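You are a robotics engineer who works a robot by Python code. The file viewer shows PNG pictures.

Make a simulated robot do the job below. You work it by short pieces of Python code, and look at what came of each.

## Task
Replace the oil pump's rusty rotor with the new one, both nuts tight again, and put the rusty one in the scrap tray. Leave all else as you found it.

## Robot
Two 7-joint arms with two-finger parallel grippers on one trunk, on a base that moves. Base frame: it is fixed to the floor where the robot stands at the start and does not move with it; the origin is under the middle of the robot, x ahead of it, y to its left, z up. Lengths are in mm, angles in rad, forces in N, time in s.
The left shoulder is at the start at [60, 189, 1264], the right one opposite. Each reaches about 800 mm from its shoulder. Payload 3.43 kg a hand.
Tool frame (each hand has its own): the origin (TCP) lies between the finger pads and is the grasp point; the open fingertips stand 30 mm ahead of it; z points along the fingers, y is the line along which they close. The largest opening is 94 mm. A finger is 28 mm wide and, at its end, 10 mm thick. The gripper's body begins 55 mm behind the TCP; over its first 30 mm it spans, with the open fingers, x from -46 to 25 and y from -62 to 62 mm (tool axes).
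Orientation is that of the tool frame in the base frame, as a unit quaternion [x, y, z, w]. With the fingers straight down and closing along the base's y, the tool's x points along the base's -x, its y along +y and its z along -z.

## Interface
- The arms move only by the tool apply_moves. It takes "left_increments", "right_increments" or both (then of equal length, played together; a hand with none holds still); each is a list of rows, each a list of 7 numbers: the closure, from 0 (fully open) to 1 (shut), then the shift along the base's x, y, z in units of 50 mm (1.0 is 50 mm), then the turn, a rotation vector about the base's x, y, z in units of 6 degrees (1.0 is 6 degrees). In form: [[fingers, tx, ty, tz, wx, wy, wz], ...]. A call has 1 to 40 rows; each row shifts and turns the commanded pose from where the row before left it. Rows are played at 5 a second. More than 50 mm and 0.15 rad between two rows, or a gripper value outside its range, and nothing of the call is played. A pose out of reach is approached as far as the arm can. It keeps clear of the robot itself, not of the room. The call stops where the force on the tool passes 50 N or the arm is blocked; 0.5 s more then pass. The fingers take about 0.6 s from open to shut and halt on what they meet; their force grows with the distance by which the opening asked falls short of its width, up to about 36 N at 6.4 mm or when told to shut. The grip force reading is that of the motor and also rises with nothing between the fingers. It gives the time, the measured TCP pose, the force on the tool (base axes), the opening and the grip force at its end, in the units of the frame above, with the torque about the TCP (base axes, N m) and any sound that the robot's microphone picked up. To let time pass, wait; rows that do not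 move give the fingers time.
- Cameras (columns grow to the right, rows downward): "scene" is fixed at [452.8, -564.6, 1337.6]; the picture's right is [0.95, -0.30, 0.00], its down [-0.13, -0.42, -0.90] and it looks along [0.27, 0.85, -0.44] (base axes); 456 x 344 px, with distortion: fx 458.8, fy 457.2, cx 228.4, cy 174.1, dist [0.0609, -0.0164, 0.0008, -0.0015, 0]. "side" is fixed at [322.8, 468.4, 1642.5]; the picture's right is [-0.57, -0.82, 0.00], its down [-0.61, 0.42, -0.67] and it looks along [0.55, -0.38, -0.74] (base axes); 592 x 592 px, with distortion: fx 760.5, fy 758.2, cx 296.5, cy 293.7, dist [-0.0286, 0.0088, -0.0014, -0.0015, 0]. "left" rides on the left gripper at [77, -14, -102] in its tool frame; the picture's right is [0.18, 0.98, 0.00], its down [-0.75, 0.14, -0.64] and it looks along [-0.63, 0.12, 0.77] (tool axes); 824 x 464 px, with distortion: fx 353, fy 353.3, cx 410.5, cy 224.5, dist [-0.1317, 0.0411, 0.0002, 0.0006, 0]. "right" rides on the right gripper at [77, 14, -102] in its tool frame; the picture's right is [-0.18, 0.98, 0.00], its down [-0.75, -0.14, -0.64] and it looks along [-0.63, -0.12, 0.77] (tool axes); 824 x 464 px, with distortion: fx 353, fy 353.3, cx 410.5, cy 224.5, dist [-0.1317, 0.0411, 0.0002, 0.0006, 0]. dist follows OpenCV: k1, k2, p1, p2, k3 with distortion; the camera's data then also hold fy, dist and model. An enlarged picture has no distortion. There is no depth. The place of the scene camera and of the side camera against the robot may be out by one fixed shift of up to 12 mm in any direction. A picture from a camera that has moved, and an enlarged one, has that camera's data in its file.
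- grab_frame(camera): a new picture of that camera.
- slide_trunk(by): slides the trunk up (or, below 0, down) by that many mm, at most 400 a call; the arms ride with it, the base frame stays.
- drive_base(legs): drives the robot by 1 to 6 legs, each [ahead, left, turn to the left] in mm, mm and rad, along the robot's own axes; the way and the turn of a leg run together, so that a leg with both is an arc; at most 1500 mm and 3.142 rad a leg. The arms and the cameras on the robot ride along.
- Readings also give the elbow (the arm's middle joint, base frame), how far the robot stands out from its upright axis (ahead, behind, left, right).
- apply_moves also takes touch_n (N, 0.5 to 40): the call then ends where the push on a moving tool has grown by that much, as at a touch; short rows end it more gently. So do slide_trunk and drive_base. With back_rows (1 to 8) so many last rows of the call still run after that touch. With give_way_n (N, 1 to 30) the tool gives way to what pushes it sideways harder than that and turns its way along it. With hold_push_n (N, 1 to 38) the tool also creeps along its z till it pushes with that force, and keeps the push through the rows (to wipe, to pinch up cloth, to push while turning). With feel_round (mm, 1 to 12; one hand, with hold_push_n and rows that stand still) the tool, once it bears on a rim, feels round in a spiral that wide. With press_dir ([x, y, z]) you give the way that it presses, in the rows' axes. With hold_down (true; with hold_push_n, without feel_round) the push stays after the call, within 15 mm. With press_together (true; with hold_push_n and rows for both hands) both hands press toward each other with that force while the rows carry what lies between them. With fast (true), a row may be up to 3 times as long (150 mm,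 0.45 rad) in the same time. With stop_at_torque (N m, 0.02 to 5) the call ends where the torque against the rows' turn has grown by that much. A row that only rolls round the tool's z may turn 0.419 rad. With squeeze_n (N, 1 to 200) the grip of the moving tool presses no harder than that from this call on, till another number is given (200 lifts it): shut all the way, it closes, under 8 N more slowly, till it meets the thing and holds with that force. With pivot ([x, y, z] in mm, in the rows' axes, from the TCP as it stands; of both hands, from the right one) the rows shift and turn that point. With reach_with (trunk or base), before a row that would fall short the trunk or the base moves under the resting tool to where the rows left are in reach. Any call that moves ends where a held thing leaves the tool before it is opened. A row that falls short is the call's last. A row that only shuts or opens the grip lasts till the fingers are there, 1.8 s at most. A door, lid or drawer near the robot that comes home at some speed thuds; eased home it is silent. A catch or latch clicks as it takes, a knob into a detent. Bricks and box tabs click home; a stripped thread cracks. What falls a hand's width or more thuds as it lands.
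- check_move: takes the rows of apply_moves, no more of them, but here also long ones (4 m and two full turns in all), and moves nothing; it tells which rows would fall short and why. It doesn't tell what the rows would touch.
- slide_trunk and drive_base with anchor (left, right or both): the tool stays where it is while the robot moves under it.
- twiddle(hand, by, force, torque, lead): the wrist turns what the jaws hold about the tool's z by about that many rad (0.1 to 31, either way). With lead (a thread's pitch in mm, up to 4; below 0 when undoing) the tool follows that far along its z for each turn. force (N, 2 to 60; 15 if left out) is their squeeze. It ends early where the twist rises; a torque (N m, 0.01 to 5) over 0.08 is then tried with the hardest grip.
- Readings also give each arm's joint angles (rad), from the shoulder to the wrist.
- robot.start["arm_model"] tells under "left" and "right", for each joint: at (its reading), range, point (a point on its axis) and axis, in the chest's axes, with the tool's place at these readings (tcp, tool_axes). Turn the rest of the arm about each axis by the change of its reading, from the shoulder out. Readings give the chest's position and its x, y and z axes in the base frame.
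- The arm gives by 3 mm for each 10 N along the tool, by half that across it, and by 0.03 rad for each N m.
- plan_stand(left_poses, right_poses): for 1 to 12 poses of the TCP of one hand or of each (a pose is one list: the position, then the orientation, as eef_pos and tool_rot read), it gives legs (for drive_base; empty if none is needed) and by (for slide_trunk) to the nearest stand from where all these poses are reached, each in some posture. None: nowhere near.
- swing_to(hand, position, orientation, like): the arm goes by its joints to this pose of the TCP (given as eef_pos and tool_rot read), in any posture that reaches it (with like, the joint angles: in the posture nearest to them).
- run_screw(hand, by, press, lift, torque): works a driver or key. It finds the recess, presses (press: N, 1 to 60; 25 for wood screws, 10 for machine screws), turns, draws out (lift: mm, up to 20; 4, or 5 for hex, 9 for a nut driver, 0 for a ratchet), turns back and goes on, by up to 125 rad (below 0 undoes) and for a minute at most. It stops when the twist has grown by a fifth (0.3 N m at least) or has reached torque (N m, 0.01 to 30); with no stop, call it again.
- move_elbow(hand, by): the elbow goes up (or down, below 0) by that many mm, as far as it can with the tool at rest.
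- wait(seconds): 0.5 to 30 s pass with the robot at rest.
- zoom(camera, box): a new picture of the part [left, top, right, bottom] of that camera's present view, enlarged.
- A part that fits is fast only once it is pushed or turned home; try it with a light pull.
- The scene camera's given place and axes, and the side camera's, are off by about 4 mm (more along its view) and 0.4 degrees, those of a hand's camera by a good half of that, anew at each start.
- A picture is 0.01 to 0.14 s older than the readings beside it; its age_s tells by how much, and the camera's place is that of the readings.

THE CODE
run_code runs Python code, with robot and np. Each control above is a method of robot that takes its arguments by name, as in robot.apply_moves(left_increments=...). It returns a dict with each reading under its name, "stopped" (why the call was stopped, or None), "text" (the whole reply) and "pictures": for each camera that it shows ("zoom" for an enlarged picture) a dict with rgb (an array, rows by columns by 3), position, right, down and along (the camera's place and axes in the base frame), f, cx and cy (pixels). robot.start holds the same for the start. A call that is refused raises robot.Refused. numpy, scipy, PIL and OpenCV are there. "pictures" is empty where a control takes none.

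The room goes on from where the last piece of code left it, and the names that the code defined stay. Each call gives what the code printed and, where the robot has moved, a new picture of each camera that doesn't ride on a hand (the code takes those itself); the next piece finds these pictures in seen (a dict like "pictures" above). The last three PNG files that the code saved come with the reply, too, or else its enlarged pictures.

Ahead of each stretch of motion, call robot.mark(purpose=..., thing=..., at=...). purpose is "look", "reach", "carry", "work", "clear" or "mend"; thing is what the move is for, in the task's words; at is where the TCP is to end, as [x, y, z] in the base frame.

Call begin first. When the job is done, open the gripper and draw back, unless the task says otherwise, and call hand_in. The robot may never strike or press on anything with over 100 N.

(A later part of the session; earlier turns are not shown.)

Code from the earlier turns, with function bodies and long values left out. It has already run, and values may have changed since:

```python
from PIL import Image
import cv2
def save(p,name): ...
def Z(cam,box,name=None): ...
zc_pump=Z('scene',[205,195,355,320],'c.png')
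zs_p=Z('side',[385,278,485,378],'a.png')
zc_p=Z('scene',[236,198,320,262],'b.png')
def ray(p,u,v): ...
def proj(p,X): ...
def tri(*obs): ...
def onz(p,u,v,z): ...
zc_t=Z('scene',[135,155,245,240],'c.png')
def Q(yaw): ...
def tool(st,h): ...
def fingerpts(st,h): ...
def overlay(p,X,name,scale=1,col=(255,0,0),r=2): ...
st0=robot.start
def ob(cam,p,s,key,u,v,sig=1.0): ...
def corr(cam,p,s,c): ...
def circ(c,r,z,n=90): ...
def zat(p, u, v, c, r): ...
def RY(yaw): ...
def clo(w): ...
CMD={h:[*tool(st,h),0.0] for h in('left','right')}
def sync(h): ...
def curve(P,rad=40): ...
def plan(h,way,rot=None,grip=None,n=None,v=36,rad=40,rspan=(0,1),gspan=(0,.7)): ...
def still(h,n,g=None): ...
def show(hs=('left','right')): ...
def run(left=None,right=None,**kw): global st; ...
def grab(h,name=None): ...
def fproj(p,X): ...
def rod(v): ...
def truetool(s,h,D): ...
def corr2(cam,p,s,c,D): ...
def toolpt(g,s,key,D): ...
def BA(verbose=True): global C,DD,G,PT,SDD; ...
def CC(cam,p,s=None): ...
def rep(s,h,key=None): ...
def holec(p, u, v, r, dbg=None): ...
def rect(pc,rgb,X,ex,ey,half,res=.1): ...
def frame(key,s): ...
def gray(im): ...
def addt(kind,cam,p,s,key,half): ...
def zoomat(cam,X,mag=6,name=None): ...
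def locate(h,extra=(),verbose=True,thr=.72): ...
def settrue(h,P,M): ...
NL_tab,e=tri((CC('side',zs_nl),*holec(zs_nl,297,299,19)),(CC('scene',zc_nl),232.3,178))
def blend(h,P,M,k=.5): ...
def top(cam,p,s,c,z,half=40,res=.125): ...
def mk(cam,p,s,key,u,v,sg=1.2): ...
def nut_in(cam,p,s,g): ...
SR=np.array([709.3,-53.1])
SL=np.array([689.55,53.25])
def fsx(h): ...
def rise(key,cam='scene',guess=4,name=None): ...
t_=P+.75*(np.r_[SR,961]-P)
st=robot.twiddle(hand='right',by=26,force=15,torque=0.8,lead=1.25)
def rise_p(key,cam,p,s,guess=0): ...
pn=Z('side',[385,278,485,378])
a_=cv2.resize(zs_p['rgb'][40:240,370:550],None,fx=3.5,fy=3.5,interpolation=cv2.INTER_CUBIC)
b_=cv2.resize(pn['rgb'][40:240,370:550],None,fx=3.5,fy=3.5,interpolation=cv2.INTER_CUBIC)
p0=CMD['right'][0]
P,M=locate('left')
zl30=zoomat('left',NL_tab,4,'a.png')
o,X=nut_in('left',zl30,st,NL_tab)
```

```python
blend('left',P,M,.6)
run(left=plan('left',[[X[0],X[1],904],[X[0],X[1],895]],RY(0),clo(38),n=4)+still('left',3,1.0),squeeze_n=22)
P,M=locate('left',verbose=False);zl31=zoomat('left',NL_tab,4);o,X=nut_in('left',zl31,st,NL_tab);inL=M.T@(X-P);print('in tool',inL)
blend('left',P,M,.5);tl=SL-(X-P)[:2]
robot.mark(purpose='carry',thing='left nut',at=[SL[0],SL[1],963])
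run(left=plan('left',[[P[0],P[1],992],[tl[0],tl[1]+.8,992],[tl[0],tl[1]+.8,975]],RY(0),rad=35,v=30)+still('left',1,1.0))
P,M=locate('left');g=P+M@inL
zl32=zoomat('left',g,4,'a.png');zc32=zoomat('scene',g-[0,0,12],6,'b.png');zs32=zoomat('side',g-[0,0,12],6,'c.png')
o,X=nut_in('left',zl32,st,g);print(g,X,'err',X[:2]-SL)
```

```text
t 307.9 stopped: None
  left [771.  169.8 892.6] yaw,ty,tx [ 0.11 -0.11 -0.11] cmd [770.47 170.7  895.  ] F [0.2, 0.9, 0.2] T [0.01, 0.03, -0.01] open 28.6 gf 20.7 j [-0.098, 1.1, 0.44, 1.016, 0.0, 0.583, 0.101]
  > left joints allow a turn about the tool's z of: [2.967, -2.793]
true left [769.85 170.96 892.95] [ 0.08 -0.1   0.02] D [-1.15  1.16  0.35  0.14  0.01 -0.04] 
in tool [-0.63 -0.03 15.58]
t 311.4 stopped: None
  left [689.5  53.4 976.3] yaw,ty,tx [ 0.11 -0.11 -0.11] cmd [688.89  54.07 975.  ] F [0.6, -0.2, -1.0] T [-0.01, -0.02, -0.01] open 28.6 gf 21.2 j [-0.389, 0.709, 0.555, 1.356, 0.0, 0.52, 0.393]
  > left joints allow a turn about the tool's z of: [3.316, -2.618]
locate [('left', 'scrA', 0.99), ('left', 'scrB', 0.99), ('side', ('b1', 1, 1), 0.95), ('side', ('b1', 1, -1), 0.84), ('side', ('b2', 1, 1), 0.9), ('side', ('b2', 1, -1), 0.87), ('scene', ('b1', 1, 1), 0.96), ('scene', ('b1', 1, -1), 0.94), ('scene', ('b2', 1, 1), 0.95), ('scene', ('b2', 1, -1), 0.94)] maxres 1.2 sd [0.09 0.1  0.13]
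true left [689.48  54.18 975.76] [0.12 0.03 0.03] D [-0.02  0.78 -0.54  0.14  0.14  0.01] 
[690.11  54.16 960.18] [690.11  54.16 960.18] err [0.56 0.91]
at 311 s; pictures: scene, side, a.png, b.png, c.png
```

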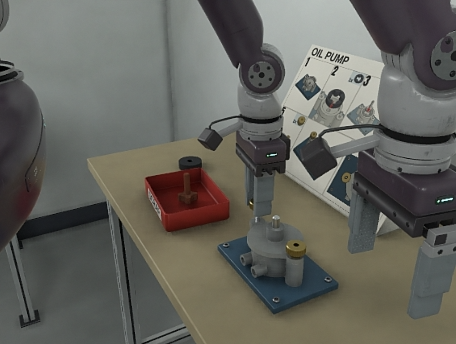

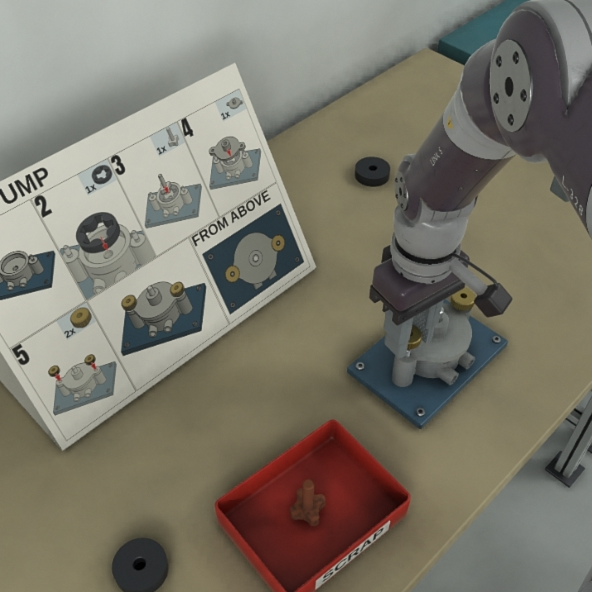

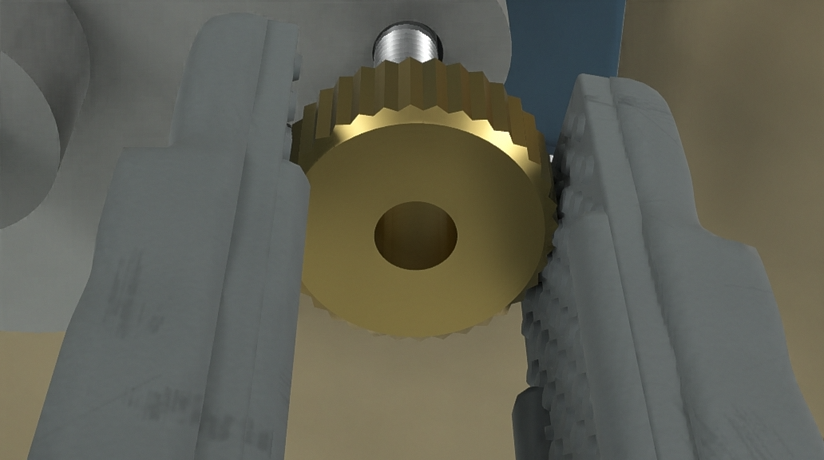

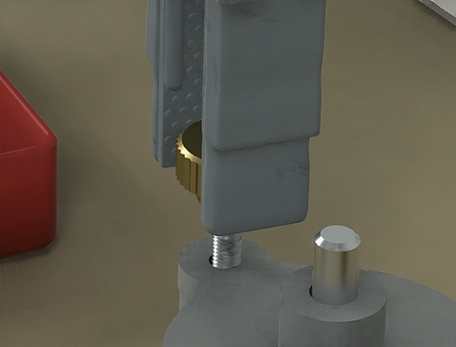

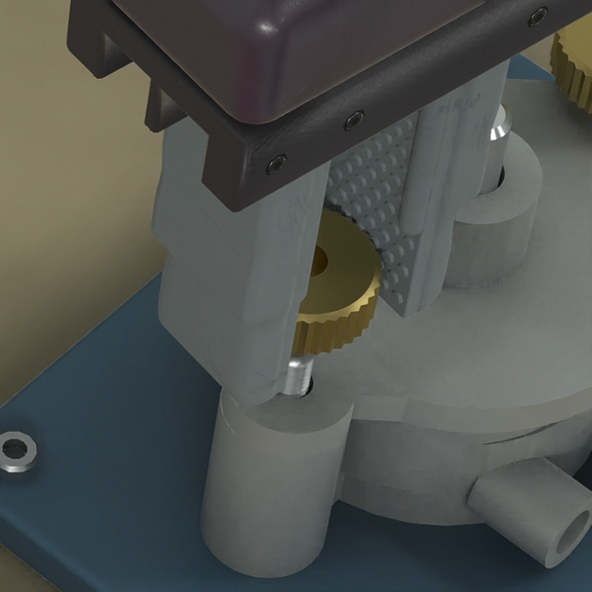

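```python
run(left=[[1,-.03/50,-.27/50,-2.1/50,0,0,0]]*3)
P,M=locate('left',verbose=False);g=P+M@inL;e=g[:2]-SL;print('nut',g,e)
d=-np.clip(e,-1.5,1.5)*.35
run(left=[[1,d[0]/50,d[1]/50,-.8/50,0,0,0]]*2+[[1,0,0,-1.1/50,0,0,0]]*9,touch_n=4)
P,M=locate('left',verbose=False);g=P+M@inL;print('nut',g,g[:2]-SL,'rise',g[2]-939.75)
zoomat('left',g,4,'a.png');zoomat('scene',g-[0,0,12],6,'b.png');zoomat('side',g-[0,0,12],6,'c.png');
```

```text
t 312.4 stopped: None
  left [690.2  54.2 967. ] yaw,ty,tx [ 0.11 -0.11 -0.11] cmd [688.8   53.26 968.7 ] F [-1.0, 0.0, -1.6] T [-0.03, 0.03, 0.01] open 28.6 gf 20.3 j [-0.389, 0.726, 0.56, 1.347, 0.0, 0.506, 0.393]
  > left joints allow a turn about the tool's z of: [3.316, -2.618]
true left [689.19  53.98 968.29] [0.1  0.03 0.03] D [-1.01 -0.22  1.29  0.14  0.15 -0.01] 
nut [689.82  53.95 952.71] [0.27 0.7 ]
t 315.2 stopped: stopped in row 11 (left hand): the force on the tool changed by as much as was asked; the commanded pose now lies on the row's line, as far along as the tool got
  left [689.5  53.  961.4] yaw,ty,tx [ 0.11 -0.11 -0.23] cmd [689.5  53.  961.4] F [1.6, -2.1, 0.1] T [-0.07, -0.04, 0.04] open 28.6 gf 20.6 j [-0.391, 0.742, 0.565, 1.34, 0.002, 0.49, 0.393]
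  > left joints allow a turn about the tool's z of: [3.316, -2.618]
  > stopped in row 11 (left hand): the force on the tool changed by as much as was asked; the commanded pose now lies on the row's line, as far along as the tool got
true left [688.86  53.15 960.52] [ 0.1  -0.04 -0.06] D [-0.64  0.15 -0.88  0.17  0.07 -0.01] 
nut [689.51  53.11 944.94] [-0.04 -0.14] rise 5.192968499252174
at 315 s; pictures: scene, side, a.png, b.png, c.png
```

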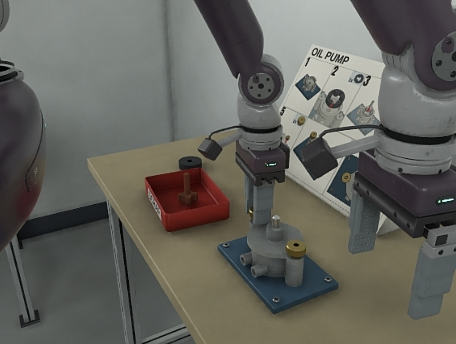

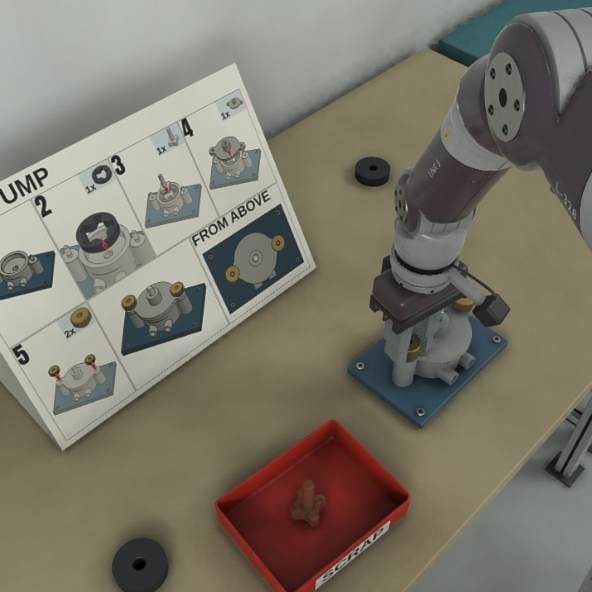

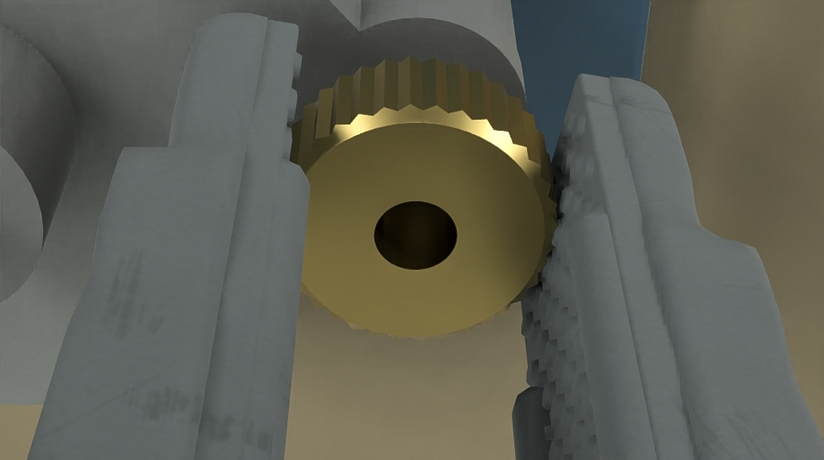

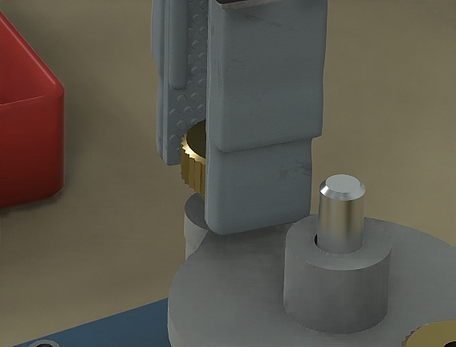

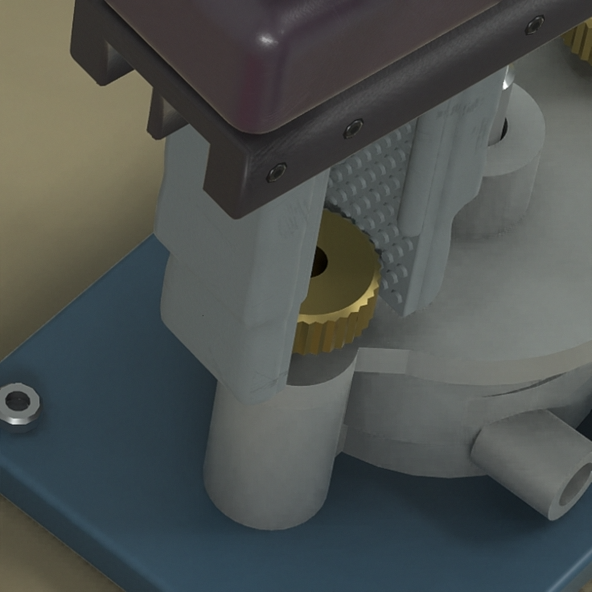

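```python
robot.mark(purpose='work',thing='left nut',at=[SL[0],SL[1],956])
st=robot.twiddle(hand='left',by=30,force=15,torque=0.8,lead=1.15);show(['left'])
pn=Z('side',[385,278,485,378],'c.png');pn2=Z('scene',[236,198,320,262],'b.png');grab('left','a.png')
print('side',rise_p('nutL','side',zs_p,st0),rise_p('nutL','side',pn,st));print('scene',rise_p('nutL','scene',zc_p,st0),rise_p('nutL','scene',pn2,st))
```

```text
t 382.8 stopped: it turns too hard, or the strokes slip, at about 0.52 N m
  left [690.5  53.2 955.6] yaw,ty,tx [-9.87  0.8   0.07] cmd [689.5  53.  961.4] F [-0.1, -0.7, 0.2] T [0.04, -0.01, 0.02] open 44.8 gf 0.1 j [-0.389, 0.768, 0.562, 1.311, 0.007, 0.515, 0.211]
  > fingers rolled: 25.168
  > strokes: 12
  > stopped: it turns too hard, or the strokes slip, at about 0.52 N m
side (0.051, array([-0.13, -0.02])) (0.028, array([-0.14, -0.02]))
scene (0.096, array([-0.3 , -0.01])) (-3.482, array([-11.51,  -0.32]))
at 383 s; pictures: scene, side, c.png, b.png, a.png
```

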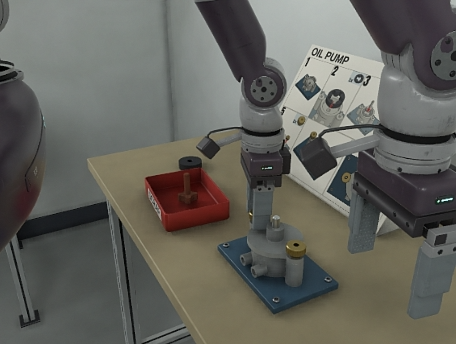

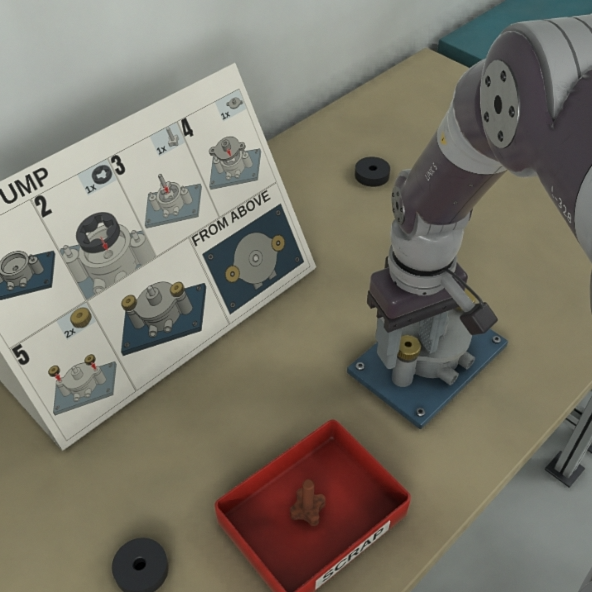

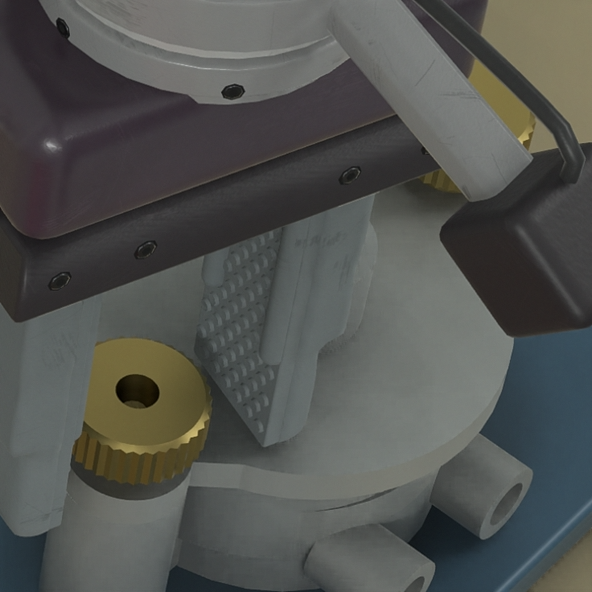

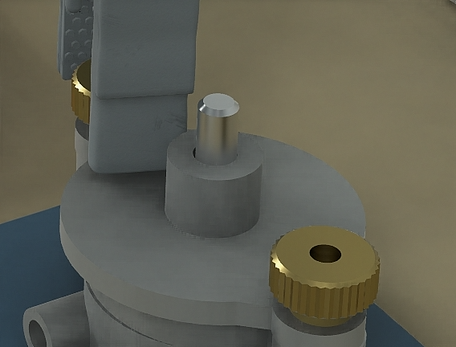

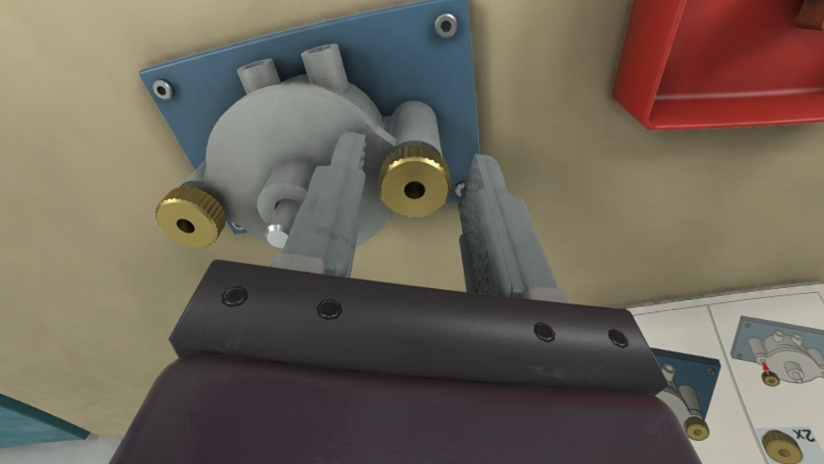

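```python
sync('left');CMD['left'][2]=clo(45);p0=CMD['left'][0]
robot.mark(purpose='clear',thing='left nut',at=[730,215,1060])
run(left=plan('left',[[p0[0],p0[1],1010],[730,215,1060]],RY(0),0.0,rad=28,rspan=(.25,1),gspan=(.45,1)))
pn=Z('side',[385,278,485,378]);pn2=Z('scene',[236,198,320,262])
for k in('nutL','nutR'):
    print(k,'side',rise_p(k,'side',zs_p,st0),rise_p(k,'side',pn,st),'scene',rise_p(k,'scene',zc_p,st0),rise_p(k,'scene',pn2,st))
Image.fromarray(np.hstack([zs_p['rgb'],pn['rgb']])).save('a.png');Image.fromarray(np.hstack([zc_pump['rgb'],Z('scene',[205,195,355,320])['rgb']])).save('b.png')
Image.fromarray(np.hstack([zc_t['rgb'],Z('scene',[135,155,245,240])['rgb']])).save('c.png')
```

```text
t 385.4 stopped: None
  left [ 729.1  215.7 1058.2] yaw,ty,tx [-0.    0.11  0.11] cmd [ 730.  215. 1060.] F [0.7, 0.8, -0.5] T [0.03, -0.03, 0.02] open 93.6 gf 0.0 j [-0.005, 0.546, 0.49, 1.407, -0.002, 0.696, 0.009]
  > left joints allow a turn about the tool's z of: [2.967, -2.967]
nutL side (0.051, array([-0.13, -0.02])) (0.029, array([-0.12, -0.02])) scene (0.096, array([-0.3 , -0.01])) (0.079, array([-0.32, -0.01]))
nutR side (0.039, array([-0.38, -0.09])) (0.017, array([-0.35, -0.09])) scene (0.093, array([-0.19, -0.01])) (0.067, array([-0.2 , -0.01]))
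at 385 s; pictures: scene, side, a.png, b.png, c.png
```

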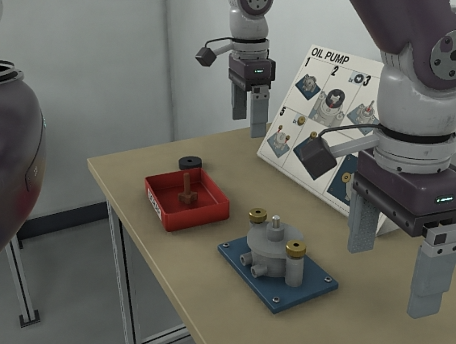

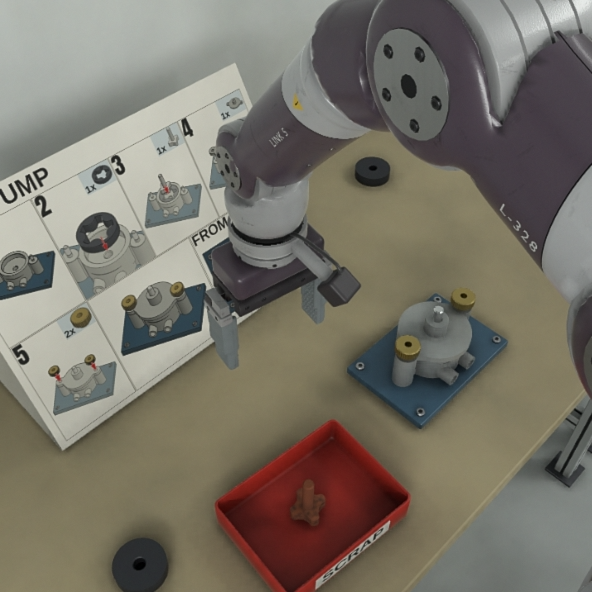

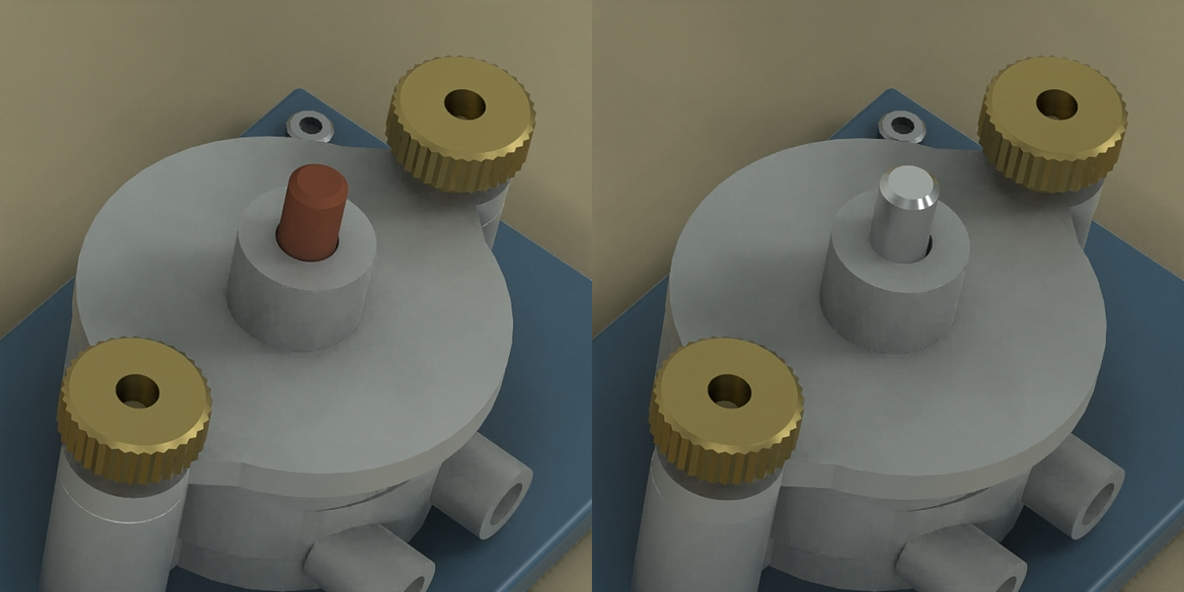

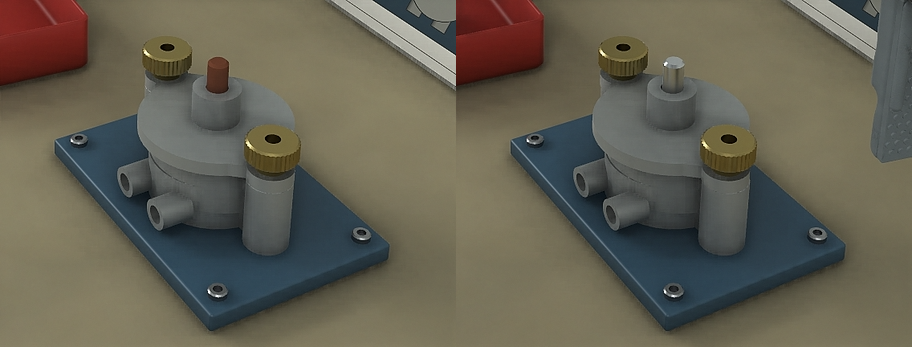

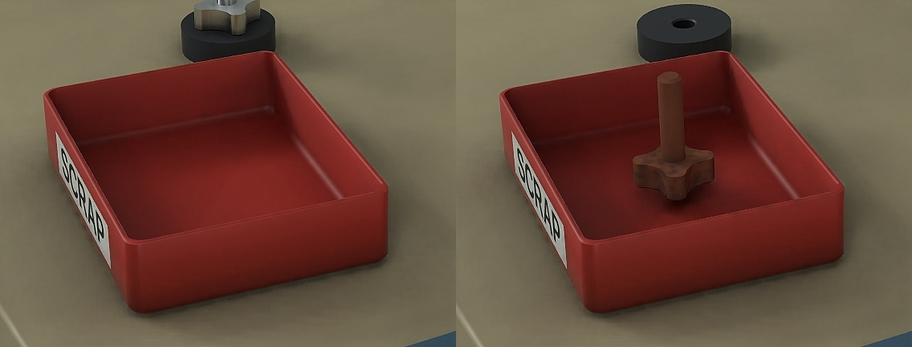

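Request:
hand_in()

```text
Handed in.
```

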